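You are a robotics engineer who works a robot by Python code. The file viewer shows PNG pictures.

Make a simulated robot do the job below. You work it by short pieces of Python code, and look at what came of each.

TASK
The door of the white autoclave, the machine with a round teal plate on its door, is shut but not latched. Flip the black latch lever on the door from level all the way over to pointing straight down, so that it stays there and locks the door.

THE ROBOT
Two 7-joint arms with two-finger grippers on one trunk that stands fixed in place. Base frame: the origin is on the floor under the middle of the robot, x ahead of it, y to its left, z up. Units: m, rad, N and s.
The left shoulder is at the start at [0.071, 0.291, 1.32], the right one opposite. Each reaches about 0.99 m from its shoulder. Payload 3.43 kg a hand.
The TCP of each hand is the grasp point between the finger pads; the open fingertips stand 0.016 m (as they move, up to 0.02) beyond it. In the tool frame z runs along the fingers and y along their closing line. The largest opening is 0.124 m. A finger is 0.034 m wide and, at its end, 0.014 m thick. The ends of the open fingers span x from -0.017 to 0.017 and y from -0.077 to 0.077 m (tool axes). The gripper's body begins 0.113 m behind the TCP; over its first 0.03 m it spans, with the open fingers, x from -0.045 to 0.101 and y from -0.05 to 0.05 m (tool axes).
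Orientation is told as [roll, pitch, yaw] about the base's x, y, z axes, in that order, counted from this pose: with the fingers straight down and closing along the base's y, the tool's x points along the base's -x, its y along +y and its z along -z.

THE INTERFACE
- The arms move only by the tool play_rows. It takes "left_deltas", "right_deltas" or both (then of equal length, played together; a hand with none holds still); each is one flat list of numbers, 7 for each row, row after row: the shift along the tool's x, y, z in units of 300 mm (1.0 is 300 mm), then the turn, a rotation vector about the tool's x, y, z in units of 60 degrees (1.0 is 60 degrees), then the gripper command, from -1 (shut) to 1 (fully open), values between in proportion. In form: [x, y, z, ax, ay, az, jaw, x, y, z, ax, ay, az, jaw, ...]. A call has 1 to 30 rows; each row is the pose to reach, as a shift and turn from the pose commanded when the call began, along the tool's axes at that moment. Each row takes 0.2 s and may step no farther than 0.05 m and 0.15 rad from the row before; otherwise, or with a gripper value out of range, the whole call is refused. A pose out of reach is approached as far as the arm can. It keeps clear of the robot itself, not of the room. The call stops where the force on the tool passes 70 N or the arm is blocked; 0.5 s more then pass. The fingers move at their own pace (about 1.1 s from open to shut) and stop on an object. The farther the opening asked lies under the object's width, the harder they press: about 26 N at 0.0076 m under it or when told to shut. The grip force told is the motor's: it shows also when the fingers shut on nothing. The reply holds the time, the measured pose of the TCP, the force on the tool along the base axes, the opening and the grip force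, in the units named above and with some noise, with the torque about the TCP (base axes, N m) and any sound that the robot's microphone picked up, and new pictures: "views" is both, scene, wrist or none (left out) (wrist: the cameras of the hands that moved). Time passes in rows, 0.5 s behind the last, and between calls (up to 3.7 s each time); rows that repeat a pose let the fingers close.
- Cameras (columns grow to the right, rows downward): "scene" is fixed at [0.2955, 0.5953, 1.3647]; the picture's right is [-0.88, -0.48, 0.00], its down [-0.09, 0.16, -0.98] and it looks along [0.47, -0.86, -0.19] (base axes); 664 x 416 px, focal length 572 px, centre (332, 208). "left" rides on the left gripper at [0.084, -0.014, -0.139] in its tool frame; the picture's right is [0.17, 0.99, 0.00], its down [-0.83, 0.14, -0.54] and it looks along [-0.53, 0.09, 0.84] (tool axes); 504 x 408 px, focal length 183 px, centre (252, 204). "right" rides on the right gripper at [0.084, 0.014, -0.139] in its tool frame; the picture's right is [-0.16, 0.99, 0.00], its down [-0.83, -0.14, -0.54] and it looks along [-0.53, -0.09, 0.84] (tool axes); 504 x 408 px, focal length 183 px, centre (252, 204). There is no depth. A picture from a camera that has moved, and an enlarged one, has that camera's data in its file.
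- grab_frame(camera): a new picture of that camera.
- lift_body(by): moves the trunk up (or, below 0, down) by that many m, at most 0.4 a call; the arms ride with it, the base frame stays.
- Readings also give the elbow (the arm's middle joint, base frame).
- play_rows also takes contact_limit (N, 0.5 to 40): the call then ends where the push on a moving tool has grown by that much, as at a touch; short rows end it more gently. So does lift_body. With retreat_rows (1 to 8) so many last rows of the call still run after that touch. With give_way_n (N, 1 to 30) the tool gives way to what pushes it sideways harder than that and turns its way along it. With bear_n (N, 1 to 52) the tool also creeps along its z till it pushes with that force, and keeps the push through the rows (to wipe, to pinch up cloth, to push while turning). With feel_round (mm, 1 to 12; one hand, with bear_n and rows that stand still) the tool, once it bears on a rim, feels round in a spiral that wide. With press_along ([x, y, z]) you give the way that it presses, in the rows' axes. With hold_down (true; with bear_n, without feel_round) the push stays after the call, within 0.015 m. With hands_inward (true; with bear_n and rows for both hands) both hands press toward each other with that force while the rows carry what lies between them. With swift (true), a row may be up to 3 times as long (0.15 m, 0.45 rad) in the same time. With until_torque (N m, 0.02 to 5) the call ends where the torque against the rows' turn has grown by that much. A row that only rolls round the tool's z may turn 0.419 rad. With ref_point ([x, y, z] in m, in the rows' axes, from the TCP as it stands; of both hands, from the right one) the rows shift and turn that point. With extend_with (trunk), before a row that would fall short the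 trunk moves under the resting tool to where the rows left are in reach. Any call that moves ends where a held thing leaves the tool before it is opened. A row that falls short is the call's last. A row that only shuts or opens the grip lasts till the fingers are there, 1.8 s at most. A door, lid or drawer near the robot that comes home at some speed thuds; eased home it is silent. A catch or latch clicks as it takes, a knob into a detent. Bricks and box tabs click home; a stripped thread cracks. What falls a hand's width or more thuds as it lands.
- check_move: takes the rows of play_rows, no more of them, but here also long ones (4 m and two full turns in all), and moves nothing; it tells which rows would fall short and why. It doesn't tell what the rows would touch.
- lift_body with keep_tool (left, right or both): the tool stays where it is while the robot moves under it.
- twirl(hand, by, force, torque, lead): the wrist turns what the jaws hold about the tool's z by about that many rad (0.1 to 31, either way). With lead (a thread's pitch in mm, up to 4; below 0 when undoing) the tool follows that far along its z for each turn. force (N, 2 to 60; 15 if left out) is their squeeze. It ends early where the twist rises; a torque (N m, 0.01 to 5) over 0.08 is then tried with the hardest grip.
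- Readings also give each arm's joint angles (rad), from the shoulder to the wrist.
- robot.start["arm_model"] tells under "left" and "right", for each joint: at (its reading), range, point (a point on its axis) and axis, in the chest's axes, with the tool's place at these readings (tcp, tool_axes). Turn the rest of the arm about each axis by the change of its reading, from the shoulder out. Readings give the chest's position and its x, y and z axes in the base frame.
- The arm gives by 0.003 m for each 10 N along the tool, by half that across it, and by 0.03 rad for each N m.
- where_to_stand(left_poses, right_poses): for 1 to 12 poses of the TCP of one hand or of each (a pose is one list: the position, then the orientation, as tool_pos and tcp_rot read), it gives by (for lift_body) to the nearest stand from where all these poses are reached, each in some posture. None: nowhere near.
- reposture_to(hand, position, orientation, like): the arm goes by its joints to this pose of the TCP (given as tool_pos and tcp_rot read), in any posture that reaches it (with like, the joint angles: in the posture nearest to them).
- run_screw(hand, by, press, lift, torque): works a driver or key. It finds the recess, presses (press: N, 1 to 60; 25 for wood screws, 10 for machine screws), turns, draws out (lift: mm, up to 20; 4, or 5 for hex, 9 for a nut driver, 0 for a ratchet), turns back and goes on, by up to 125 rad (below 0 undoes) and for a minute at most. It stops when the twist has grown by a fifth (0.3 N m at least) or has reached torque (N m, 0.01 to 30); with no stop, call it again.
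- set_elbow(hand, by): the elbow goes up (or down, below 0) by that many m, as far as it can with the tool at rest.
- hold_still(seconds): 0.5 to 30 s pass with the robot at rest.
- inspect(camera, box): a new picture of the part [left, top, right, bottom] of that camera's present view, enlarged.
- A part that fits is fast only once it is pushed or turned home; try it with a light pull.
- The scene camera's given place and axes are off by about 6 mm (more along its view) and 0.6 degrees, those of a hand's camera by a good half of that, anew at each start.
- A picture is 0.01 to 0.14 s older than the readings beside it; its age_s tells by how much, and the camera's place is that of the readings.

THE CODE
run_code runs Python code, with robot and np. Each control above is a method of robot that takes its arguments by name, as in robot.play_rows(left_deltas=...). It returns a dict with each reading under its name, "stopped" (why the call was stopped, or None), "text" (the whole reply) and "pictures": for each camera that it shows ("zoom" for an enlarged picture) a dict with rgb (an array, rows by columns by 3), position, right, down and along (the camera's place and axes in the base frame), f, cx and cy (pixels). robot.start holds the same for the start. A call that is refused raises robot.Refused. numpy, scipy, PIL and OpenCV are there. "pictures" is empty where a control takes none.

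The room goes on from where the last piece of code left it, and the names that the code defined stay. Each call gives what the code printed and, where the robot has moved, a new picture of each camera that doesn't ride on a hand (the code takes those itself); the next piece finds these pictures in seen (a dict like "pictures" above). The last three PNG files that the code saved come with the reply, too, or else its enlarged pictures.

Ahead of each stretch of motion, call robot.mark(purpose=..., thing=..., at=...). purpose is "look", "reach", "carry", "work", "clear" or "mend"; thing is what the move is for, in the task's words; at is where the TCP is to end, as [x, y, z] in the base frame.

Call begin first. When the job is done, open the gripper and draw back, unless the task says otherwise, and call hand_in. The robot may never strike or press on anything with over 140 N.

Request:
begin()

```text
The code runs in /workdir/runs/start0.
time: 0.0
left_tool_pos: [0.5017, 0.1044, 1.2527]
left_tcp_rot: [0.0, 0.0, 0.0]
left_force: [-0.3, -0.8, 0.5]
left_ft_torque: [0.0, 0.02, 0.01]
left_grip_width: 0.124
left_grip_force: 0.0
left_joint angles: [2.728, 0.253, -1.794, 1.696, -1.459, 0.679, 2.972]
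left_elbow: [0.3629, 0.3567, 1.5613]
right_tool_pos: [0.522, -0.2795, 1.2741]
right_tcp_rot: [-0.002, -0.002, 0.0]
right_force: [-0.1, 0.3, 1.1]
right_ft_torque: [-0.01, 0.0, 0.0]
right_grip_width: 0.1238
right_grip_force: 0.1
right_joint angles: [2.915, 0.538, -2.101, 1.74, -1.459, 0.733, 2.604]
right_elbow: [0.2966, -0.4659, 1.5818]
trunk travel left (down, up): [-0.474, 0.117]
chest position: [0.0522, -0.0007, 1.3284]
chest axes: [[0.9031, 0.0004, -0.4295], [-0.0004, 1.0, 0.0], [0.4295, 0.0002, 0.9031]]
at 0 s; pictures: scene
```

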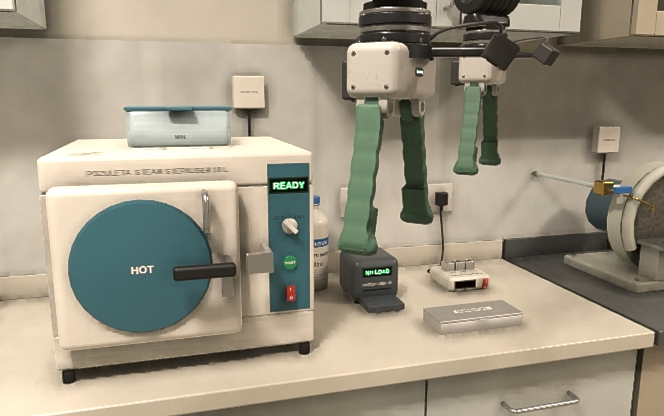

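```python
from PIL import Image
import json
print({k:(v if k not in('pictures','text') else None) for k,v in robot.start.items()})
def save(p,name,scale=1):
    im=Image.fromarray(np.asarray(p['rgb']).astype(np.uint8))
    if scale!=1: im=im.resize((int(im.width*scale),int(im.height*scale)),Image.LANCZOS)
    im.save(name)
z=robot.inspect(camera='scene',box=[150,170,320,330])
print(z['text'])
pz=z['pictures']['zoom']; print({k:v for k,v in pz.items() if k!='rgb'}, pz['rgb'].shape)
save(pz,'z.png')
l=robot.grab_frame(camera='left'); save(l['pictures']['left'],'l.png',2)
r=robot.grab_frame(camera='right'); save(r['pictures']['right'],'r.png',2)
print({k:v for k,v in l['pictures']['left'].items() if k!='rgb'})
```

```text
{'stopped': None, 'text': None, 'time': 0.0, 'left_tool_pos': [0.5017, 0.1044, 1.2527], 'left_tcp_rot': [0.0, 0.0, 0.0], 'left_force': [-0.3, -0.8, 0.5], 'left_ft_torque': [0.0, 0.02, 0.01], 'left_grip_width': 0.124, 'left_grip_force': 0.0, 'left_joint angles': [2.728, 0.253, -1.794, 1.696, -1.459, 0.679, 2.972], 'left_elbow': [0.3629, 0.3567, 1.5613], 'right_tool_pos': [0.522, -0.2795, 1.2741], 'right_tcp_rot': [-0.002, -0.002, 0.0], 'right_force': [-0.1, 0.3, 1.1], 'right_ft_torque': [-0.01, 0.0, 0.0], 'right_grip_width': 0.1238, 'right_grip_force': 0.1, 'right_joint angles': [2.915, 0.538, -2.101, 1.74, -1.459, 0.733, 2.604], 'right_elbow': [0.2966, -0.4659, 1.5818], 'trunk travel left (down, up)': [-0.474, 0.117], 'chest position': [0.0522, -0.0007, 1.3284], 'chest axes': [[0.9031, 0.0004, -0.4295], [-0.0004, 1.0, 0.0], [0.4295, 0.0002, 0.9031]], 'pictures': None, 'arm_model': {'left': {'at': [2.72865, 0.2536, -1.79367, 1.69611, -1.45997, 0.67893, 2.97282], 'range': [[-1.15192, 2.96706], [-0.40143, 2.56563], [-2.56563, 2.56563], [0.03491, 2.51327], [-1.46608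, 1.46608], [-2.00713, 2.00713], [-3.00197, 3.00197]], 'point': [[0.02, 0.216, 0.0], [0.02, 0.291, 0.0], [0.0649, 0.3199, 0.1024], [0.1792, 0.3572, 0.3455], [0.2614, 0.0953, 0.3808], [0.3331, 0.1037, 0.3457], [0.3567, 0.1037, 0.296]], 'axis': [[0.0, -1.0, 0.0], [-0.9159, 0.0, 0.4014], [-0.3886, -0.2509, -0.8866], [0.871, 0.214, -0.4423], [-0.4231, -0.131, -0.8966], [-0.1519, 0.9857, -0.0723], [-0.4295, 0.0001, 0.9031]], 'slides': [False, False, False, False, False, False, False], 'tcp': [0.4383, 0.1037, 0.1245], 'tool_axes': [[-0.9031, -0.0003, -0.4295], [-0.0002, 1.0, -0.0002], [0.4295, -0.0001, -0.9031]]}, 'right': {'at': [2.91557, 0.53826, -2.10155, 1.74097, -1.45997, 0.73251, 2.60473], 'range': [[-1.15192, 2.96706], [-0.40143, 2.56563], [-2.56563, 2.56563], [0.03491, 2.51327], [-1.46608, 1.46608], [-2.00713, 2.00713], [-3.00197, 3.00197]], 'point': [[0.02, -0.2161, 0.0], [0.02, -0.291, 0.0], [0.0422, -0.3502, 0.0966], [0.1131, -0.4645, 0.3322], [0.274, -0.2522, 0.4074], [0.3413, -0.2796, 0.3734], [0.3649, -0.2796, 0.3237]], 'axis': [[0.0, -1.0, 0.0], [0.9746, 0.0, -0.2242], [0.1925, -0.5127, 0.8367], [-0.7823, 0.4346, 0.4463], [0.29, -0.38, 0.8784], [0.4614, 0.8596, 0.2195], [0.4295, 0.0001, -0.9031]], 'slides': [False, False, False, False, False, False, False], 'tcp': [0.4465, -0.2796, 0.1521], 'tool_axes': [[-0.9031, -0.0005, -0.4295], [-0.0005, 1.0, -0.0001], [0.4295, 0.0001, -0.9031]]}}}
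2.60 times; it has an f, cx and cy of its own
{'position': array([0.2955, 0.5953, 1.3647]), 'right': array([-0.8764, -0.4816,  0.    ]), 'down': array([-0.0892,  0.1623, -0.9827]), 'along': array([ 0.4733, -0.8612, -0.1852]), 'f': 1485.8, 'cx': 584.2, 'cy': 98.8, 'age_s': 0.135} (416, 664, 3)
{'position': array([0.418 , 0.0888, 1.3908]), 'right': array([-1.677e-01,  9.859e-01,  6.000e-04]), 'down': array([0.8302, 0.1409, 0.5395]), 'along': array([ 0.5318,  0.0909, -0.842 ]), 'f': 182.9, 'cx': 252.0, 'cy': 204.0, 'age_s': 0.118}
at 0 s; pictures: z.png, l.png, r.png
```

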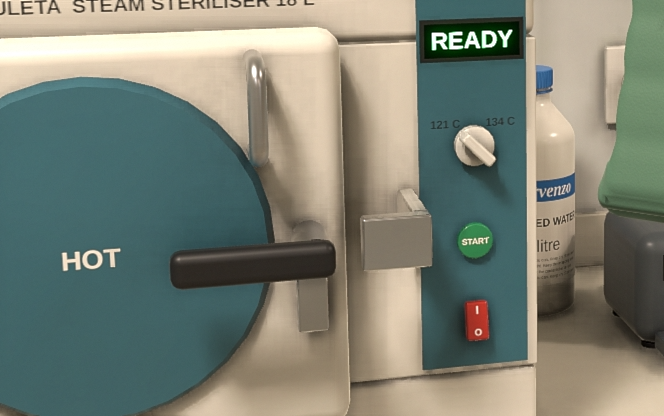

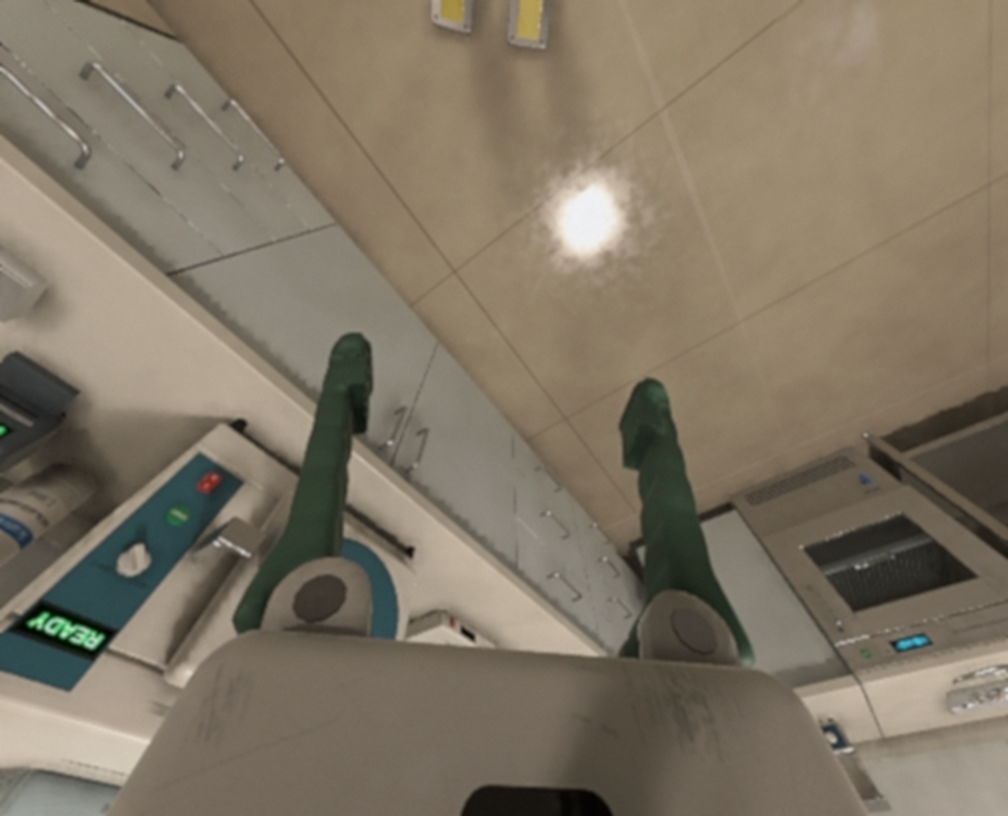

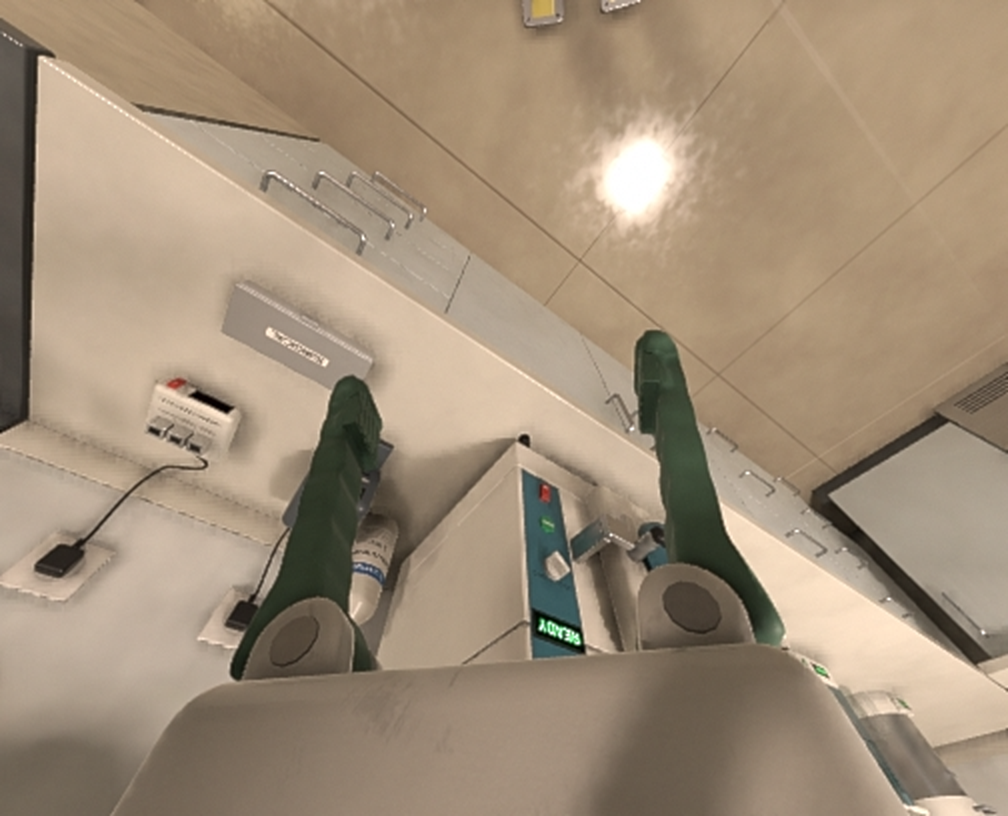

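```python
zs=robot.inspect(camera='scene',box=[160,230,310,324])['pictures']['zoom']; save(zs,'zs.png',1.5)
zl=robot.inspect(camera='left',box=[0,200,180,346])['pictures']['zoom']; save(zl,'zl.png',2)
zr=robot.inspect(camera='right',box=[220,205,380,335])['pictures']['zoom']; save(zr,'zr.png',2)
for p in (zs,zl,zr): print({k:v for k,v in p.items() if k!='rgb'}, p['rgb'].shape)
```

```text
{'position': array([0.2955, 0.5953, 1.3647]), 'right': array([-0.8764, -0.4816,  0.    ]), 'down': array([-0.0892,  0.1623, -0.9827]), 'along': array([ 0.4733, -0.8612, -0.1852]), 'f': 2529.1, 'cx': 761.3, 'cy': -97.4, 'age_s': 0.135} (416, 664, 3)
{'position': array([0.418 , 0.0888, 1.3908]), 'right': array([-1.677e-01,  9.859e-01,  6.000e-04]), 'down': array([0.8302, 0.1409, 0.5395]), 'along': array([ 0.5318,  0.0909, -0.842 ]), 'f': 511.1, 'cx': 704.2, 'cy': 11.2, 'age_s': 0.118} (408, 504, 3)
{'position': array([ 0.4368, -0.2661,  1.4114]), 'right': array([1.641e-01, 9.864e-01, 1.000e-04]), 'down': array([ 0.83  , -0.1382,  0.5404]), 'along': array([ 0.533 , -0.0886, -0.8414]), 'f': 574.0, 'cx': 101.4, 'cy': -3.1, 'age_s': 0.114} (408, 504, 3)
at 0 s; pictures: zs.png, zl.png, zr.png
```

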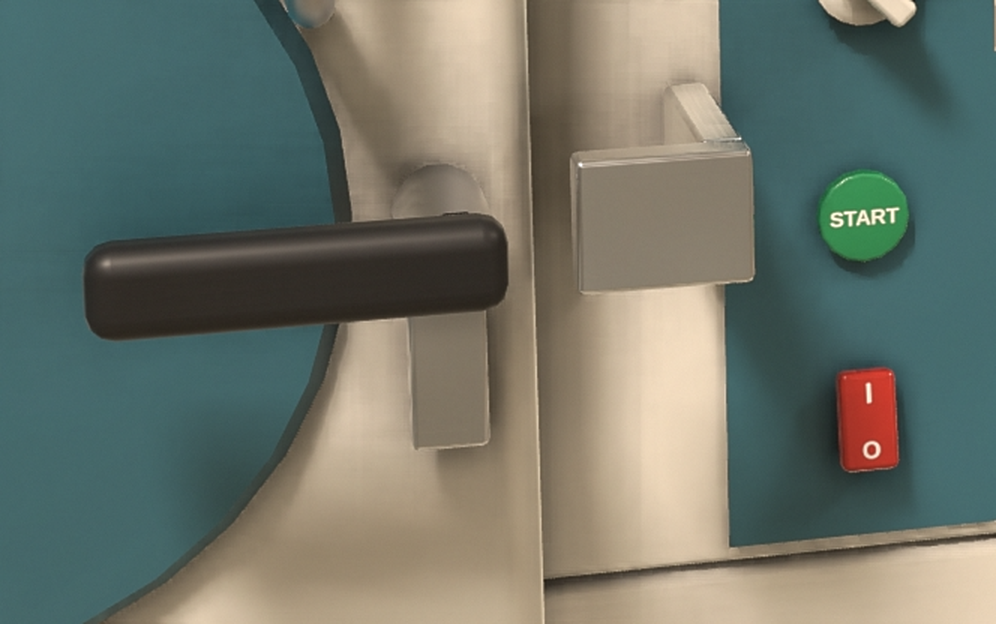

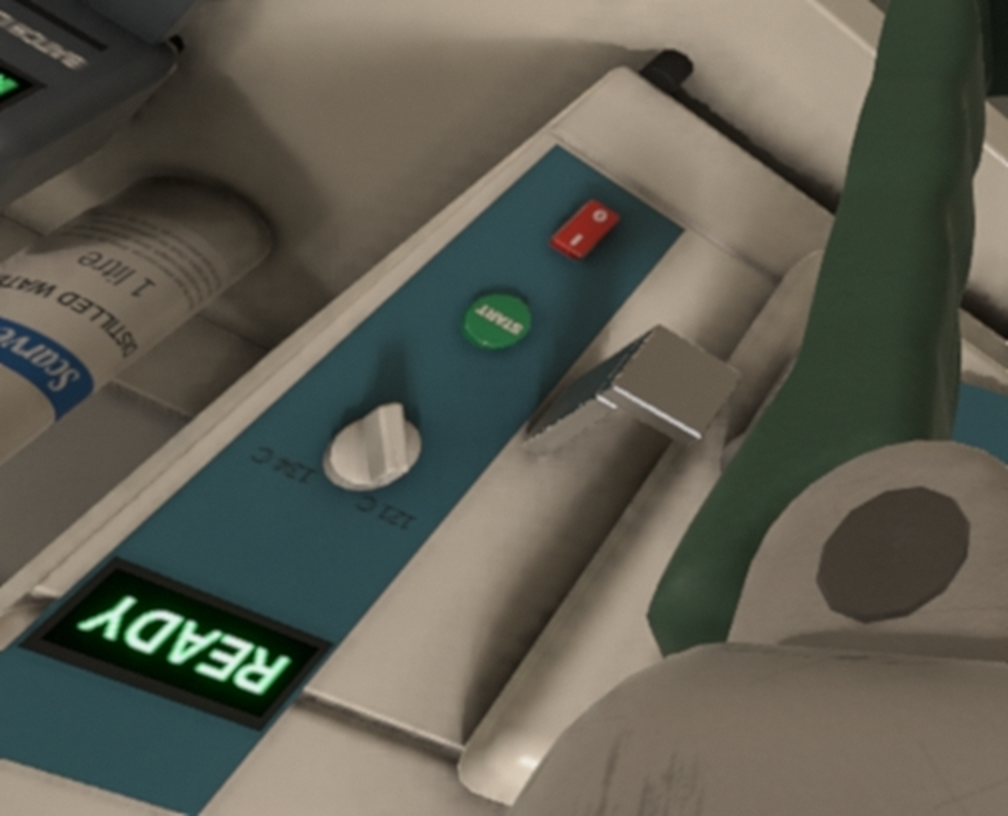

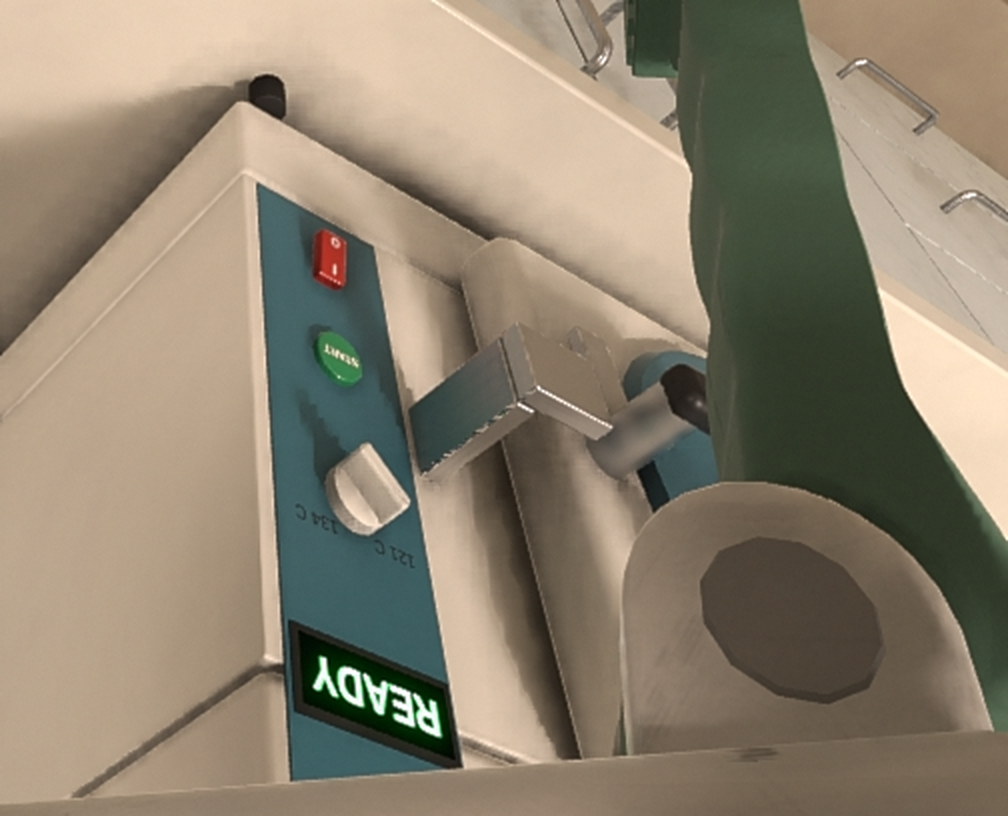

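```python
def ray(p,u,v,s=1):
    u=u/s; v=v/s
    d=np.array(p['along'])+np.array(p['right'])*(u-p['cx'])/p['f']+np.array(p['down'])*(v-p['cy'])/p['f']
    return np.array(p['position']),d/np.linalg.norm(d)
def tri(rs):
    A=np.zeros((3,3));b=np.zeros(3)
    for o,d in rs:
        M=np.eye(3)-np.outer(d,d);A+=M;b+=M@o
    x=np.linalg.solve(A,b)
    return x,[round(float(np.linalg.norm(np.cross(x-o,d))),4) for o,d in rs]
def proj(p,x,s=1):
    d=np.array(x)-p['position']; z=d@p['along']
    return s*(p['cx']+p['f']*(d@p['right'])/z), s*(p['cy']+p['f']*(d@p['down'])/z)
np.set_printoptions(precision=4,suppress=True)
F={'start':[(864,216),(499,319),(342,356)],
'red':[(869,420),(587,227),(334,256)],
'keep_BR':[(754,281),(660,325),(518,323)],
'keep_TR':[(751,149),(614,386),(537,391)],
'keep_TL':[(578,157),(699,436),(612,428)],
'panel_BL':[(730,546),(684,230),(372,246)],
}
P={}
for k,(a,b,c) in F.items():
    rs=[ray(zs,*a,1.5),ray(zl,*b,2),ray(zr,*c,2)]
    P[k]=tri(rs)[0]
    print(k,tri(rs),tri(rs[1:]))
print('lever end', tri([ray(zs,505,258,1.5),ray(zr,678,390,2)]))
print('hub base', tri([ray(zs,437,205,1.5),ray(zr,610,455,2)]))
print('tongue tip', tri([ray(zs,489,443,1.5),ray(zr,578,328,2)]))
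sc=robot.grab_frame(camera='scene')['pictures']['scene']; save(sc,'sc.png',2)
za=robot.inspect(camera='scene',box=[20,130,340,400])['pictures']['zoom']; save(za,'za.png',2)
print({k:v for k,v in za.items() if k!='rgb'})
```

```text
start (array([ 0.8609, -0.2713,  1.0633]), [0.003, 0.0029, 0.0017]) (array([ 0.8654, -0.2727,  1.0582]), [0.0002, 0.0002])
red (array([ 0.8584, -0.269 ,  1.0044]), [0.0028, 0.0027, 0.0017]) (array([ 0.8625, -0.2704,  0.999 ]), [0.0001, 0.0001])
keep_BR (array([ 0.8454, -0.1933,  1.0683]), [0.0023, 0.0028, 0.0015]) (array([ 0.8501, -0.1939,  1.0634]), [0.0002, 0.0002])
keep_TR (array([ 0.8458, -0.1933,  1.1031]), [0.0032, 0.004, 0.0018]) (array([ 0.8518, -0.194 ,  1.0973]), [0.001, 0.001])
keep_TL (array([ 0.8765, -0.1624,  1.1034]), [0.0041, 0.0035, 0.0018]) (array([ 0.8803, -0.1628,  1.0985]), [0.0007, 0.0007])
panel_BL (array([ 0.8929, -0.2486,  0.9675]), [0.0025, 0.0022, 0.0018]) (array([ 0.8966, -0.2497,  0.9624]), [0.0002, 0.0002])
lever end (array([ 0.8766, -0.1313,  1.088 ]), [0.0009, 0.0009])
hub base (array([ 0.9197, -0.1586,  1.0879]), [0.0021, 0.0021])
tongue tip (array([ 0.9043, -0.1569,  1.0266]), [0.001, 0.001])
{'position': array([0.2955, 0.5953, 1.3647]), 'right': array([-0.8764, -0.4816,  0.    ]), 'down': array([-0.0892,  0.1623, -0.9827]), 'along': array([ 0.4733, -0.8612, -0.1852]), 'f': 880.5, 'cx': 511.5, 'cy': 120.2, 'age_s': 0.135}
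at 0 s; pictures: sc.png, za.png
```

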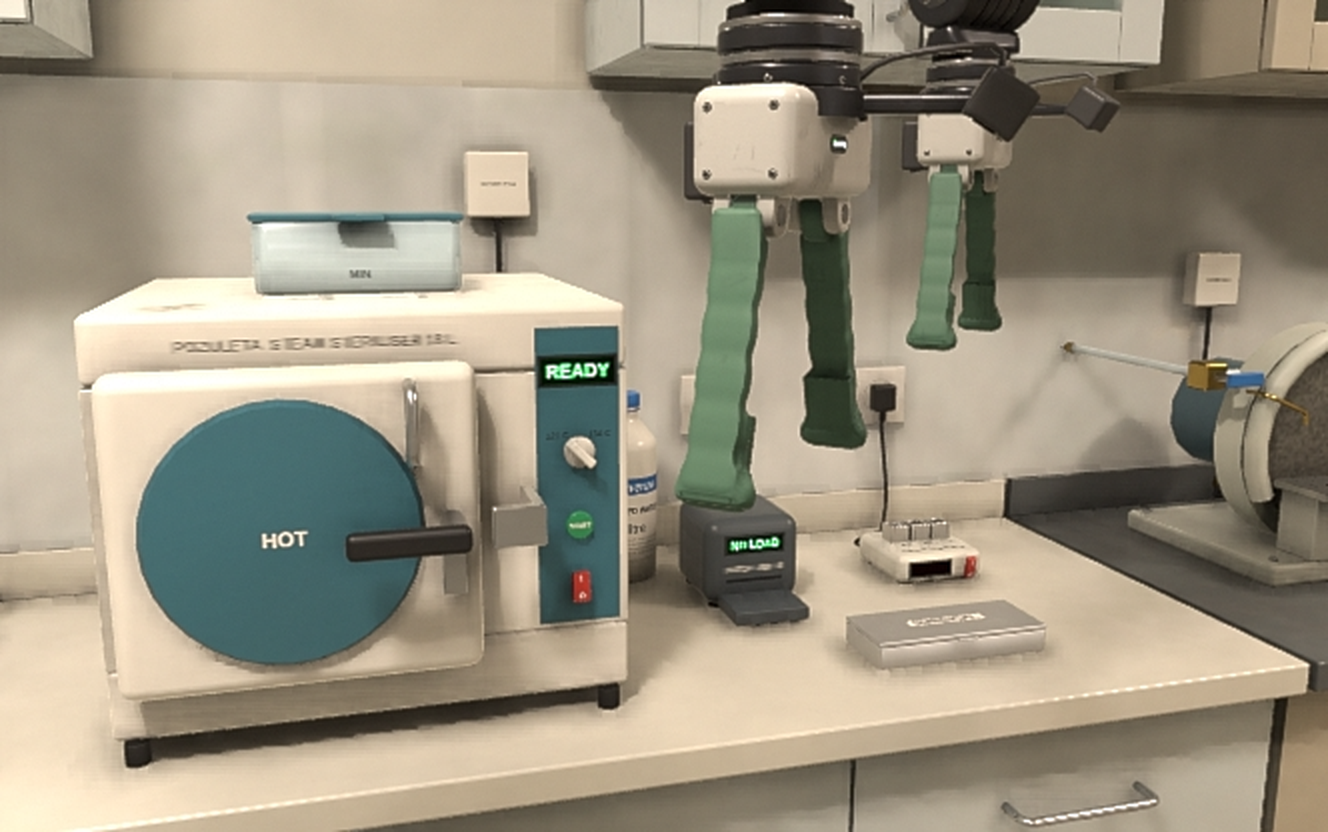

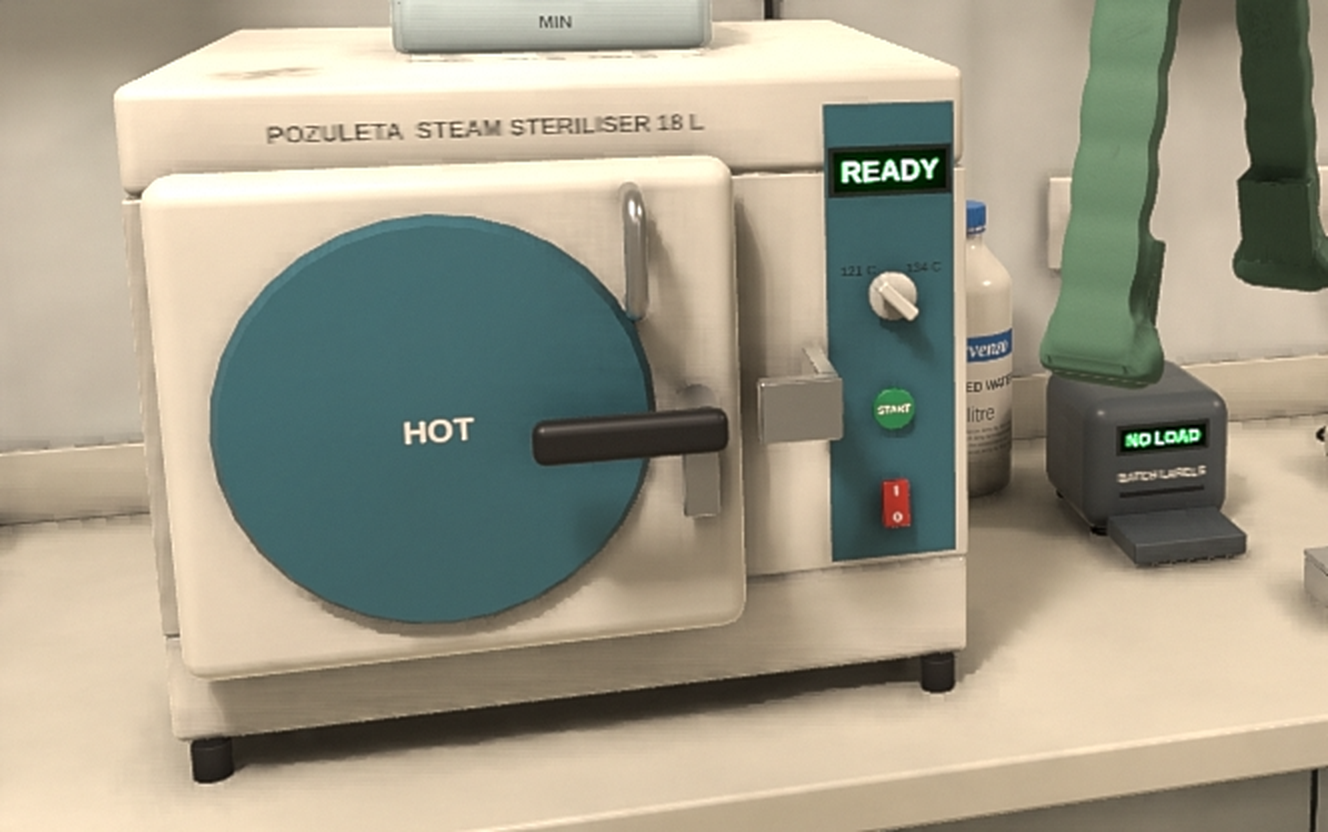

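```python
def hdir(p,a,b,s):
    n=np.cross(ray(p,*a,s)[1],ray(p,*b,s)[1]); d=np.cross(n,[0,0,1]); d/=np.linalg.norm(d)
    if d[0]<0:d=-d
    return np.degrees(np.arctan2(d[1],d[0]))
pl=l['pictures']['left'];pr=r['pictures']['right']
print('scene bottom',hdir(za,(182,739),(960,649),2))
print('scene door bottom',hdir(za,(215,679),(725,622),2))
print('scene counter',hdir(sc,(60,831),(1305,665),2))
print('right bottom',hdir(zr,(250,103),(485,238),2))
print('right counter',hdir(pr,(42,56),(632,437),2), hdir(zr,(435,0),(675,140),2))
print('left counter',hdir(pl,(0,137),(605,655),2))
print('left bottom',hdir(zl,(630,70),(830,214),2))
print('right door bottom',hdir(zr,(518,241),(705,343),2))
print('feet', tri([ray(za,938,688,2),ray(zl,680,62,2),ray(zr,267,85,2)]), tri([ray(za,212,777,2),ray(pl,411,552,2)]))
```

```text
scene bottom 44.57722113153885
scene door bottom 45.19711063362446
scene counter 44.53975891923672
right bottom 44.962348324756036
right counter 45.50555296452476 47.66728881848475
left counter 44.89117928833039
left bottom 45.52233157078839
right door bottom 46.461510156261035
feet (array([ 0.846 , -0.2942,  0.8765]), [0.0023, 0.003, 0.0023]) (array([1.1478, 0.0041, 0.8797]), [0.001, 0.001])
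at 0 s; pictures: none, as the robot has not moved
```

```python
from scipy.spatial.transform import Rotation as Rot, Slerp
yaw=np.radians(45.0)
U=np.array([np.cos(yaw),np.sin(yaw),0]); N=np.array([-np.sin(yaw),np.cos(yaw),0]); Z=np.array([0,0,1.])
B=np.array([U,N,Z])
def onN(p,u,v,s,n):
    o,d=ray(p,u,v,s); t=(n-o@N)/(d@N); return B@(o+t*d)
for k in P: print(k,B@P[k])
for nm,uv in dict(L=(85,292),R=(507,260),T=(300,228),Bo=(300,326)).items(): print(nm,onN(zs,*uv,1.5,-0.711))
print('hub',[onN(zs,*uv,1.5,-0.762) for uv in [(392,205),(484,200),(437,162)]])
R0=np.diag([-1.,1,-1])
def rpy2R(r): return Rot.from_euler('xyz',r).as_matrix()@R0
def R2rpy(R): return Rot.from_matrix(R@R0.T).as_euler('xyz')
piv=B.T@np.array([0.541,-0.714,1.082])
def gpose(th,side,tilt,rad=0.06):
    z=-N*np.cos(tilt)+U*np.sin(tilt)
    x=side*(U*np.cos(tilt)+N*np.sin(tilt)); y=np.cross(z,x)
    R=np.array([x,y,z]).T
    Q=Rot.from_rotvec(N*th).as_matrix()
    return piv+Q@(U*rad),Q@R
print(gpose(np.pi/2,1,0)[0])
for side in (1,-1):
  for tilt in (0,0.25):
    ps=[list(gpose(t,side,tilt)[0])+list(R2rpy(gpose(t,side,tilt)[1])) for t in np.linspace(0,np.pi/2,4)]
    ps=[[float(v) for v in p] for p in ps]
    print(side,tilt,'L',robot.where_to_stand(left_poses=ps)['text'])
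    print(side,tilt,'R',robot.where_to_stand(right_poses=ps)['text'])
```

```text
start [ 0.417  -0.8006  1.0633]
red [ 0.4168 -0.7972  1.0044]
keep_BR [ 0.4611 -0.7345  1.0683]
keep_TR [ 0.4614 -0.7347  1.1031]
keep_TL [ 0.5049 -0.7346  1.1034]
panel_BL [ 0.4556 -0.8071  0.9675]
L [ 0.6292 -0.711   1.0893]
R [ 0.5272 -0.711   1.0888]
T [ 0.5775 -0.711   1.1012]
Bo [ 0.5785 -0.711   1.0761]
hub [array([ 0.5509, -0.762 ,  1.0909]), array([ 0.5271, -0.762 ,  1.0904]), array([ 0.5389, -0.762 ,  1.1016])]
[ 0.8874 -0.1223  1.022 ]
solution.py:74: UserWarning: Gimbal lock detected. Setting third angle to zero since it is not possible to uniquely determine all angles.
1 0 L by: -0.4
1 0 R by: None
1 0.25 L by: -0.4
1 0.25 R by: -0.3
-1 0 L by: -0.4
-1 0 R by: None
-1 0.25 L by: -0.4
-1 0.25 R by: -0.4
at 0 s; pictures: scene
```

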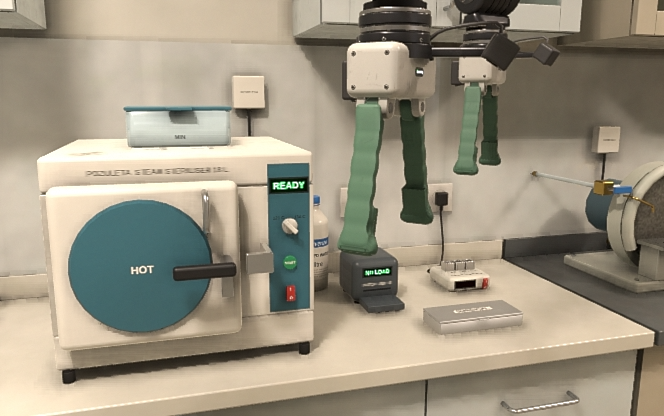

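```python
import warnings; warnings.filterwarnings('ignore')
def onZ(p,u,v,s,z):
    o,d=ray(p,u,v,s); t=(z-o[2])/d[2]; return B@(o+t*d)
print('counter edge',onZ(pr,42,56,2,0.868),onZ(pr,632,437,2,0.868),onZ(sc,1305,665,2,0.873),onZ(pl,0,137,2,0.868))
for side in (1,-1):
  for tilt in (0,0.2,0.4,0.6,0.785):
   for rad in (0.045,):
    ps=[list(gpose(t,side,tilt,rad)[0])+list(R2rpy(gpose(t,side,tilt,rad)[1])) for t in np.linspace(0,np.pi/2,4)]
    ps=[[float(v) for v in p] for p in ps]
    print(side,tilt,rad,'L',robot.where_to_stand(left_poses=ps)['text'],'R',robot.where_to_stand(right_poses=ps)['text'])
AM=robot.start['arm_model']
def fk(q,hand,cp,cA):
    m=AM[hand]; R=np.eye(3); t=np.zeros(3); pts=[]
    for i in range(7):
        p=np.array(m['point'][i]); a=np.array(m['axis'][i]); a/=np.linalg.norm(a)
        pts.append(R@p+t)
        Q=Rot.from_rotvec(a*(q[i]-m['at'][i])).as_matrix()
        t=R@(p-Q@p)+t; R=R@Q
    C=np.array(cA).T
    return cp+C@(R@np.array(m['tcp'])+t), C@R@np.array(m['tool_axes']).T, [cp+C@p for p in pts]
cp0=np.array(robot.start['chest position']); cA0=robot.start['chest axes']
print(fk(robot.start['left_joint angles'],'left',cp0,cA0))
```

```text
counter edge [-0.3518 -0.7026  0.868 ] [ 0.5547 -0.6946  0.868 ] [-0.3572 -0.7096  0.873 ] [-0.0058 -0.6849  0.868 ]
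1 0 0.045 L by: -0.4 R by: None
1 0.2 0.045 L by: -0.4 R by: -0.3
1 0.4 0.045 L by: -0.3 R by: -0.3
1 0.6 0.045 L by: -0.3 R by: None
1 0.785 0.045 L by: None R by: None
-1 0 0.045 L by: -0.4 R by: None
-1 0.2 0.045 L by: -0.4 R by: -0.4
-1 0.4 0.045 L by: -0.3 R by: -0.3
-1 0.6 0.045 L by: -0.2 R by: None
-1 0.785 0.045 L by: None R by: None
(array([0.5014, 0.1029, 1.2522]), array([[-1.0001,  0.0009, -0.0007],
       [ 0.0008,  1.    , -0.0003],
       [ 0.0007, -0.0003, -1.0001]]), [array([0.0702, 0.2153, 1.3198]), array([0.0701, 0.2903, 1.3198]), array([0.1547, 0.3192, 1.393 ]), array([0.3625, 0.3564, 1.5633]), array([0.4519, 0.0945, 1.5596]), array([0.5016, 0.1029, 1.4971]), array([0.5015, 0.1029, 1.4421])])
at 0 s; pictures: scene
```

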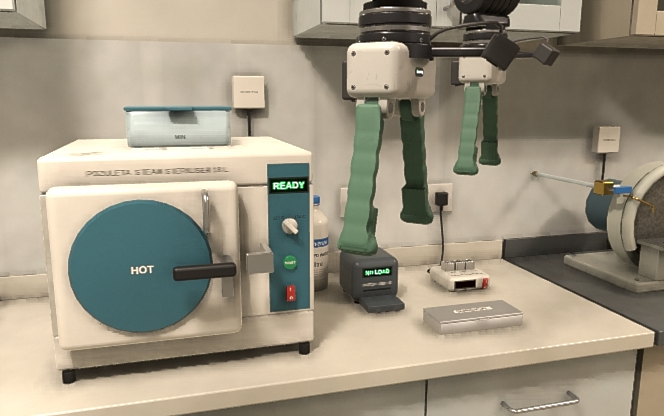

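```python
from scipy.optimize import least_squares
def ik(p,R,hand,cp,cA,q0):
    rg=np.array(AM[hand]['range'])
    def f(q):
        a,b,_=fk(q,hand,cp,cA)
        return np.r_[(a-p)*3,Rot.from_matrix(b@R.T).as_rotvec(),0.002*(q-q0)]
    s=least_squares(f,np.clip(q0,rg[:,0]+.011,rg[:,1]-.011),bounds=(rg[:,0]+.01,rg[:,1]-.01),max_nfev=60)
    return s.x,np.linalg.norm(s.fun[:3])/3,np.linalg.norm(s.fun[3:6])
def rows_from(p0,R0_,poses,jaw):
    out=[]
    for i,(p,R) in enumerate(poses):
        j=jaw[i] if hasattr(jaw,'__len__') else jaw
        out+=list(R0_.T@(p-p0)/0.3)+list(Rot.from_matrix(R0_.T@R).as_rotvec()/(np.pi/3))+[j]
    return [float(v) for v in out]
def interp(p0,Ra,p1,Rb,n,ease=False):
    s=Slerp([0,1],Rot.from_matrix([Ra,Rb])); ts=np.arange(1,n+1)/n
    if ease: ts=0.5*ts+0.5*(0.5-0.5*np.cos(np.pi*ts))
    return [(p0+(p1-p0)*t,s(min(t,1)).as_matrix()) for t in ts]
pL=np.array(robot.start['left_tool_pos']);RL=rpy2R(robot.start['left_tcp_rot']);qL=np.array(robot.start['left_joint angles'])
for side in (1,-1):
  for tilt in (0,0.3):
    g,Rg=gpose(0,side,tilt,0.05)
    pre=g-Rg[:,2]*0.2
    ps=[(pre,Rg),(g-Rg[:,2]*0.1,Rg)]+[gpose(t,side,tilt,0.05) for t in np.linspace(0,np.pi/2,4)]
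    print(side,tilt,robot.check_move(left_deltas=rows_from(pL,RL,ps,1))['text'])
    for dz in (0,-0.2):
        q=qL.copy()
        for p,R in interp(pL,RL,pre,Rg,5)[:-1]: q,_,_=ik(p,R,'left',cp0,cA0,q)
        for i,(p,R) in enumerate(ps):
            q,e1,e2=ik(p,R,'left',cp0+[0,0,dz],cA0,q)
            if i in(0,2,5):print('   ',dz,i,q.round(2),round(e1,4),round(e2,3))
```

```text
1 0 left hand would fall short: row 3, 4, 5, 6 (row 3: the arm is stretched; short by 0.008 m and 0.0 rad; the last pose is in reach with the trunk moved by -0.15 m; with extend_with the robot looks for a place from which the rows are in reach)
    0 0 [ 2.04  0.36 -2.55  1.38  0.9  -0.32  0.19] 0.0 0.0
    0 2 [ 1.64 -0.2  -1.15  0.17  0.    0.49 -0.61] 0.0047 0.006
    0 5 [ 1.55 -0.26 -1.02  0.17 -0.    0.48  0.78] 0.0019 0.002
    -0.2 0 [ 2.5   0.42 -2.56  1.64  0.65 -0.34  0.41] 0.0 0.0
    -0.2 2 [ 2.17 -0.03 -2.37  0.71  0.43 -0.04  0.7 ] 0.0 0.0
    -0.2 5 [ 1.93  0.08 -1.75  0.9   0.19 -0.05  1.62] 0.0 0.0
1 0.3 left hand would fall short: row 1 (row 1: joint 3 at its end (1 is at the shoulder); short by 0.043 m and 0.314 rad; another posture of the arm reaches the last pose; with extend_with the robot looks for a place from which the rows are in reach)
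    0 0 [ 2.06  0.19 -2.56  1.6   0.95 -0.91  0.04] 0.0 0.0
    0 2 [ 1.79 -0.17 -2.31  0.49  0.39 -0.36  0.51] 0.0 0.0
    0 5 [ 1.71 -0.08 -1.61  0.55 -0.06  0.12  1.38] 0.0 0.0
    -0.2 0 [ 2.63  0.19 -2.56  1.87  0.37 -0.95  0.68] 0.0 0.0
    -0.2 2 [ 2.31 -0.1  -2.43  0.93  0.14 -0.47  0.86] 0.0 0.0
    -0.2 5 [ 2.1   0.04 -1.76  0.87 -0.21  0.01  1.76] 0.0 0.0
-1 0 left hand would fall short: row 1, 3, 4, 5, 6 (row 1: joint 5, 7 at its end (1 is at the shoulder); short by 0.311 m and 1.623 rad; the last pose is in reach with the trunk moved by -0.15 m; with extend_with the robot looks for a place from which the rows are in reach)
    0 0 [ 1.18  0.46 -0.86  1.47 -0.16 -0.01  2.39] 0.0 0.0
    0 2 [ 1.64 -0.2  -1.14  0.17 -0.    0.49  2.52] 0.0047 0.006
    0 5 [ 1.52 -0.27 -0.14  0.17 -0.49  0.26  2.99] 0.0089 0.014
    -0.2 0 [ 1.46  0.51 -0.76  1.66 -0.42 -0.26  2.69] 0.0 0.0
    -0.2 2 [ 1.77  0.01 -0.91  0.74 -0.3   0.04  2.49] 0.0 0.0
    -0.2 5 [ 1.45 -0.39  0.17  0.84 -0.56 -0.42  2.99] 0.0 0.0
-1 0.3 left hand would fall short: row 1, 2, 3, 4 (row 1: joint 5, 7 at its end (1 is at the shoulder); short by 0.303 m and 1.78 rad; another posture of the arm reaches the last pose; with extend_with the robot looks for a place from which the rows are in reach)
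    0 0 [ 0.91  0.18 -0.7   1.67  0.11 -0.41  1.95] 0.0 0.0
    0 2 [ 1.42 -0.21 -0.66  0.57  0.07  0.04  2.01] 0.0 0.0
    0 5 [ 1.48 -0.32  0.08  0.43 -0.46 -0.33  2.88] 0.0 0.0
    -0.2 0 [ 1.23  0.2  -0.64  1.87 -0.14 -0.85  2.24] 0.0 0.0
    -0.2 2 [ 1.59 -0.11 -0.69  0.94 -0.06 -0.39  2.17] 0.0 0.0
    -0.2 5 [ 1.61 -0.39  0.2   0.74 -0.5  -0.76  2.99] 0.0083 0.017
at 0 s; pictures: scene
```

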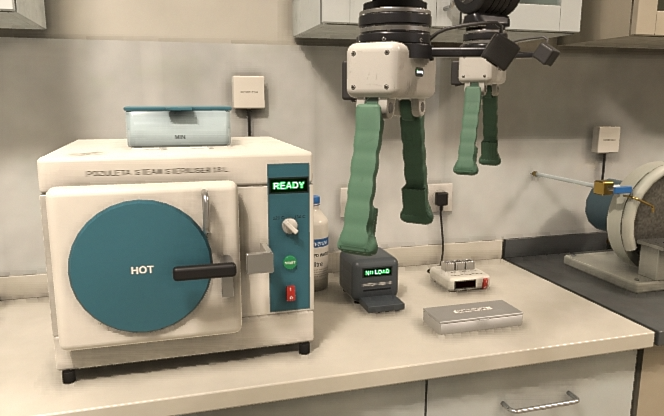

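```python
g,Rg=gpose(0,1,0,0.055)
robot.mark(purpose='reach',thing='black latch lever',at=[float(pL[0]),float(pL[1]),float(pL[2]-0.2)])
s=robot.lift_body(by=-0.2); print(s['text'])
def state(s): return np.array(s['left_tool_pos']),rpy2R(s['left_tcp_rot'])
pL,RL=state(s)
for tilt in (0,0.15):
    g,Rg=gpose(0,1,tilt,0.055)
    pre=g-Rg[:,2]*0.1
    ps=interp(pL,RL,pre,Rg,18)+[gpose(t,1,tilt,0.055) for t in np.linspace(0,np.pi/2+0.1,8)]
    print(tilt,robot.check_move(left_deltas=rows_from(pL,RL,ps,1))['text'])
```

```text
time: 3.0
left_tool_pos: [0.516, 0.1047, 1.0162]
left_tcp_rot: [-0.002, 0.108, -0.001]
left_force: [-0.8, 0.2, -0.9]
left_ft_torque: [0.02, -0.01, 0.0]
left_grip_width: 0.124
left_grip_force: 0.0
left_joint angles: [2.822, 0.272, -1.763, 1.742, -1.466, 0.682, 3.011]
left_elbow: [0.4216, 0.3626, 1.3334]
right_tool_pos: [0.5391, -0.2794, 1.0078]
right_tcp_rot: [0.001, 0.165, 0.002]
right_force: [-0.6, -0.3, 0.2]
right_ft_torque: [0.02, 0.0, 0.01]
right_grip_width: 0.1238
right_grip_force: 0.1
right_joint angles: [2.955, 0.546, -2.094, 1.761, -1.459, 0.735, 2.618]
right_elbow: [0.3715, -0.4669, 1.3439]
trunk travel left (down, up): [-0.274, 0.317]
chest position: [0.0913, -0.0002, 1.1369]
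chest axes: [[0.8008, 0.0001, -0.5989], [0.0, 1.0, 0.0001], [0.5989, -0.0001, 0.8008]]
the left hand was carried 0.013 m aside
the right hand was carried 0.017 m aside
0 every row is in reach
0.15 every row is in reach
at 3 s; pictures: scene
```

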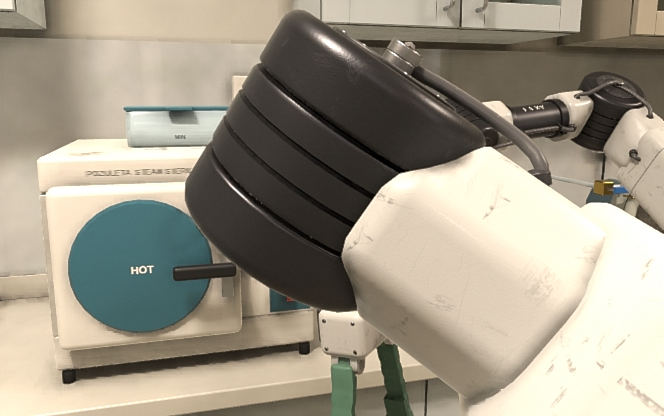

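```python
g,Rg=gpose(0,1,0,0.06)
pre=g-Rg[:,2]*0.075
n=18
ps=interp(pL,RL,pre,Rg,n,ease=True)
print('turn',np.linalg.norm(Rot.from_matrix(RL.T@Rg).as_rotvec()))
rows=rows_from(pL,RL,ps,np.linspace(1,0.0,n))
c=robot.check_move(left_deltas=rows); print(c['text'])
if 'every row' in c['text']:
    robot.mark(purpose='reach',thing='black latch lever',at=[float(v) for v in pre])
    s=robot.play_rows(left_deltas=rows,views='wrist'); print(s['text'])
    w1=s['pictures']['left']; save(w1,'w1.png',2)
    print({k:v for k,v in w1.items() if k!='rgb'})
    print(pre,R2rpy(Rg),proj(w1,piv,2),proj(w1,piv+U*0.09,2))
```

```text
turn 2.6672149950570323
every row is in reach
Traceback (most recent call last):
  File "code9", line 11, in <module>
    s=robot.play_rows(left_deltas=rows,views='wrist'); print(s['text'])
Refused: row 5 steps farther than a row can; nothing moved
at 3 s; pictures: scene
```

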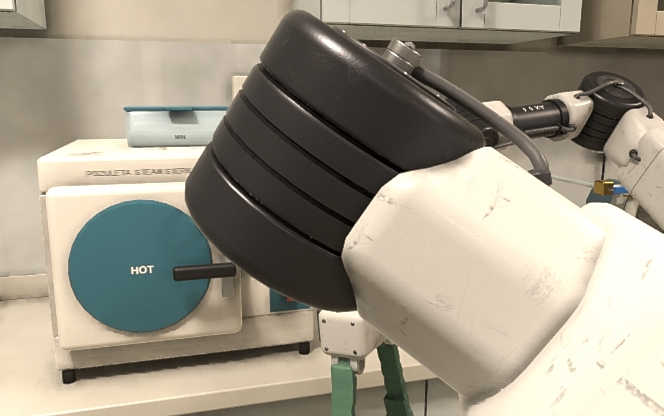

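```python
n=24
ps=interp(pL,RL,pre,Rg,n,ease=True)
q=np.array(s['left_joint angles']);cp=np.array(s['chest position']);cA=s['chest axes']
Rp=RL
for p,R in ps:
    q,e1,e2=ik(p,R,'left',cp,cA,q)
    pts=fk(q,'left',cp,cA)[2]
    print((B@p).round(2),'wrist',(B@pts[5]).round(2),'cam',(B@(p+R@[0.1,0,-0.13])).round(2),'elb',pts[3].round(2),q.round(2),round(e1,3),round(np.linalg.norm(Rot.from_matrix(Rp.T@R).as_rotvec()),3));Rp=R
rows=rows_from(pL,RL,ps,np.linspace(1,0.0,n))
print(robot.check_move(left_deltas=rows)['text'])
```

```text
[ 0.44 -0.3   1.02] wrist [ 0.45 -0.31  1.26] cam [ 0.38 -0.23  1.15] elb [0.42 0.36 1.34] [ 2.84  0.25 -1.78  1.74 -1.46  0.66  2.98] 0.0 0.061
[ 0.45 -0.31  1.02] wrist [ 0.44 -0.32  1.26] cam [ 0.38 -0.24  1.15] elb [0.42 0.35 1.35] [ 2.86  0.23 -1.79  1.73 -1.45  0.62  2.94] 0.0 0.073
[ 0.45 -0.32  1.02] wrist [ 0.43 -0.32  1.27] cam [ 0.38 -0.24  1.15] elb [0.41 0.34 1.35] [ 2.87  0.2  -1.8   1.73 -1.44  0.57  2.9 ] 0.0 0.084
[ 0.46 -0.33  1.02] wrist [ 0.43 -0.32  1.27] cam [ 0.39 -0.24  1.14] elb [0.41 0.33 1.36] [ 2.89  0.18 -1.82  1.73 -1.43  0.52  2.85] 0.0 0.094
[ 0.46 -0.35  1.03] wrist [ 0.42 -0.33  1.27] cam [ 0.39 -0.25  1.14] elb [0.41 0.32 1.36] [ 2.91  0.16 -1.83  1.73 -1.41  0.46  2.81] 0.0 0.104
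[ 0.47 -0.36  1.03] wrist [ 0.41 -0.33  1.26] cam [ 0.4  -0.25  1.13] elb [0.41 0.31 1.37] [ 2.92  0.14 -1.84  1.74 -1.39  0.39  2.76] 0.0 0.113
[ 0.48 -0.38  1.03] wrist [ 0.4  -0.33  1.26] cam [ 0.41 -0.26  1.12] elb [0.4  0.31 1.37] [ 2.93  0.12 -1.86  1.75 -1.37  0.3   2.71] 0.0 0.121
[ 0.49 -0.39  1.04] wrist [ 0.39 -0.33  1.25] cam [ 0.42 -0.27  1.12] elb [0.4  0.3  1.37] [ 2.94  0.11 -1.88  1.77 -1.34  0.21  2.65] 0.0 0.128
[ 0.49 -0.41  1.04] wrist [ 0.39 -0.33  1.24] cam [ 0.43 -0.28  1.11] elb [0.4  0.3  1.38] [ 2.95  0.1  -1.9   1.79 -1.3   0.1   2.59] 0.0 0.134
[ 0.5  -0.43  1.04] wrist [ 0.39 -0.33  1.23] cam [ 0.45 -0.29  1.1 ] elb [0.4  0.3  1.38] [ 2.95  0.1  -1.93  1.81 -1.26 -0.01  2.53] 0.0 0.138
[ 0.51 -0.45  1.05] wrist [ 0.39 -0.33  1.22] cam [ 0.47 -0.3   1.09] elb [0.4  0.3  1.37] [ 2.94  0.1  -1.96  1.83 -1.21 -0.13  2.45] 0.0 0.141
[ 0.52 -0.46  1.05] wrist [ 0.4  -0.33  1.21] cam [ 0.48 -0.31  1.09] elb [0.41 0.3  1.37] [ 2.94  0.1  -1.99  1.85 -1.15 -0.26  2.35] 0.0 0.143
[ 0.53 -0.48  1.05] wrist [ 0.4  -0.33  1.19] cam [ 0.51 -0.32  1.08] elb [0.41 0.31 1.36] [ 2.92  0.12 -2.03  1.86 -1.07 -0.38  2.24] 0.0 0.143
[ 0.54 -0.5   1.06] wrist [ 0.42 -0.33  1.18] cam [ 0.53 -0.34  1.07] elb [0.41 0.32 1.36] [ 2.9   0.14 -2.07  1.87 -0.96 -0.5   2.09] 0.0 0.141
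[ 0.55 -0.52  1.06] wrist [ 0.43 -0.33  1.16] cam [ 0.55 -0.36  1.07] elb [0.42 0.33 1.35] [ 2.88  0.17 -2.12  1.86 -0.81 -0.61  1.91] 0.0 0.138
[ 0.55 -0.54  1.06] wrist [ 0.45 -0.33  1.15] cam [ 0.57 -0.37  1.07] elb [0.42 0.34 1.34] [ 2.86  0.19 -2.19  1.84 -0.61 -0.68  1.69] 0.0 0.134
[ 0.56 -0.55  1.07] wrist [ 0.47 -0.34  1.14] cam [ 0.59 -0.39  1.07] elb [0.43 0.35 1.33] [ 2.85  0.21 -2.27  1.82 -0.37 -0.71  1.47] 0.0 0.128
[ 0.57 -0.57  1.07] wrist [ 0.49 -0.34  1.12] cam [ 0.62 -0.41  1.07] elb [0.43 0.35 1.33] [ 2.83  0.21 -2.36  1.77 -0.13 -0.71  1.26] 0.0 0.121
[ 0.58 -0.58  1.07] wrist [ 0.51 -0.35  1.11] cam [ 0.63 -0.43  1.07] elb [0.44 0.35 1.32] [ 2.81  0.2  -2.44  1.71  0.08 -0.67  1.08] 0.0 0.113
[ 0.58 -0.6   1.07] wrist [ 0.53 -0.36  1.1 ] cam [ 0.65 -0.45  1.07] elb [0.44 0.34 1.31] [ 2.78  0.19 -2.5   1.64  0.25 -0.62  0.94] 0.0 0.104
[ 0.59 -0.61  1.08] wrist [ 0.55 -0.37  1.1 ] cam [ 0.67 -0.47  1.07] elb [0.45 0.34 1.29] [ 2.74  0.17 -2.55  1.56  0.39 -0.56  0.84] 0.0 0.094
[ 0.59 -0.62  1.08] wrist [ 0.57 -0.38  1.09] cam [ 0.68 -0.48  1.08] elb [0.46 0.34 1.28] [ 2.69  0.18 -2.56  1.48  0.47 -0.48  0.74] 0.0 0.084
[ 0.6  -0.63  1.08] wrist [ 0.59 -0.39  1.09] cam [ 0.69 -0.5   1.08] elb [0.46 0.34 1.26] [ 2.65  0.18 -2.56  1.4   0.54 -0.41  0.67] 0.0 0.073
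[ 0.6  -0.64  1.08] wrist [ 0.6  -0.39  1.08] cam [ 0.7  -0.51  1.08] elb [0.47 0.34 1.25] [ 2.61  0.17 -2.55  1.32  0.59 -0.34  0.63] 0.0 0.061
every row is in reach
at 3 s; pictures: scene
```

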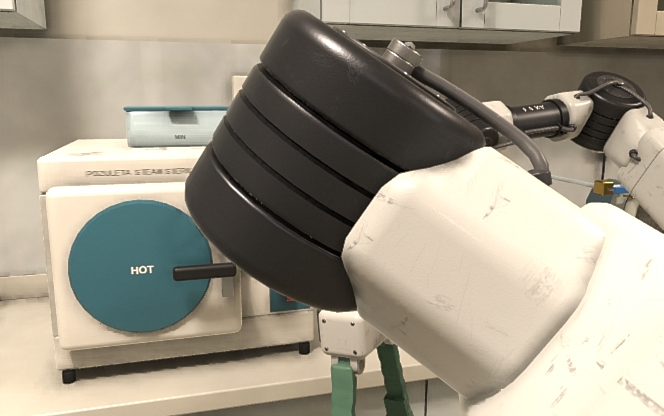

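```python
robot.mark(purpose='reach',thing='black latch lever',at=[float(v) for v in pre])
s=robot.play_rows(left_deltas=rows,views='wrist'); print(s['text'])
w1=s['pictures']['left']; save(w1,'w1.png',2)
print({k:v for k,v in w1.items() if k!='rgb'})
print(pre,R2rpy(Rg),proj(w1,piv,2),proj(w1,piv+U*0.09,2))
```

```text
time: 8.2
left_tool_pos: [0.8769, -0.0286, 1.0771]
left_tcp_rot: [1.562, -0.004, -2.355]
left_force: [0.6, -0.5, 0.4]
left_ft_torque: [0.03, 0.01, -0.01]
left_grip_width: 0.0615
left_grip_force: 0.1
left_joint angles: [2.447, 0.326, -2.164, 1.351, 0.375, -0.234, 0.339]
left_elbow: [0.4746, 0.3893, 1.1942]
right_tool_pos: [0.5404, -0.2798, 1.0059]
right_tcp_rot: [0.001, 0.167, 0.002]
right_force: [-0.2, -0.2, -0.3]
right_ft_torque: [0.02, 0.0, -0.03]
right_grip_width: 0.1238
right_grip_force: 0.0
right_joint angles: [2.955, 0.548, -2.094, 1.761, -1.461, 0.735, 2.616]
right_elbow: [0.3726, -0.4674, 1.3439]
left joints allow a turn about the tool's z of: [3.491, -4.363]
trunk travel left (down, up): [-0.274, 0.317]
chest position: [0.0932, -0.0014, 1.1366]
chest axes: [[0.8001, 0.0, -0.5999], [0.0, 1.0, 0.0], [0.5999, 0.0, 0.8001]]
{'position': array([0.8365, 0.1273, 1.0654]), 'right': array([0.1258, 0.1152, 0.9853]), 'down': array([-0.9673, -0.2061,  0.1476]), 'along': array([ 0.2201, -0.9717,  0.0855]), 'f': 182.9, 'cx': 252.0, 'cy': 204.0, 'age_s': 0.138}
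[ 0.8768 -0.0269  1.082 ] [ 1.5708  0.     -2.3562] (np.float64(495.40553082638627), np.float64(414.65806135878523)) (np.float64(520.4790327763359), np.float64(284.4615597871786))
at 8 s; pictures: scene, w1.png
```

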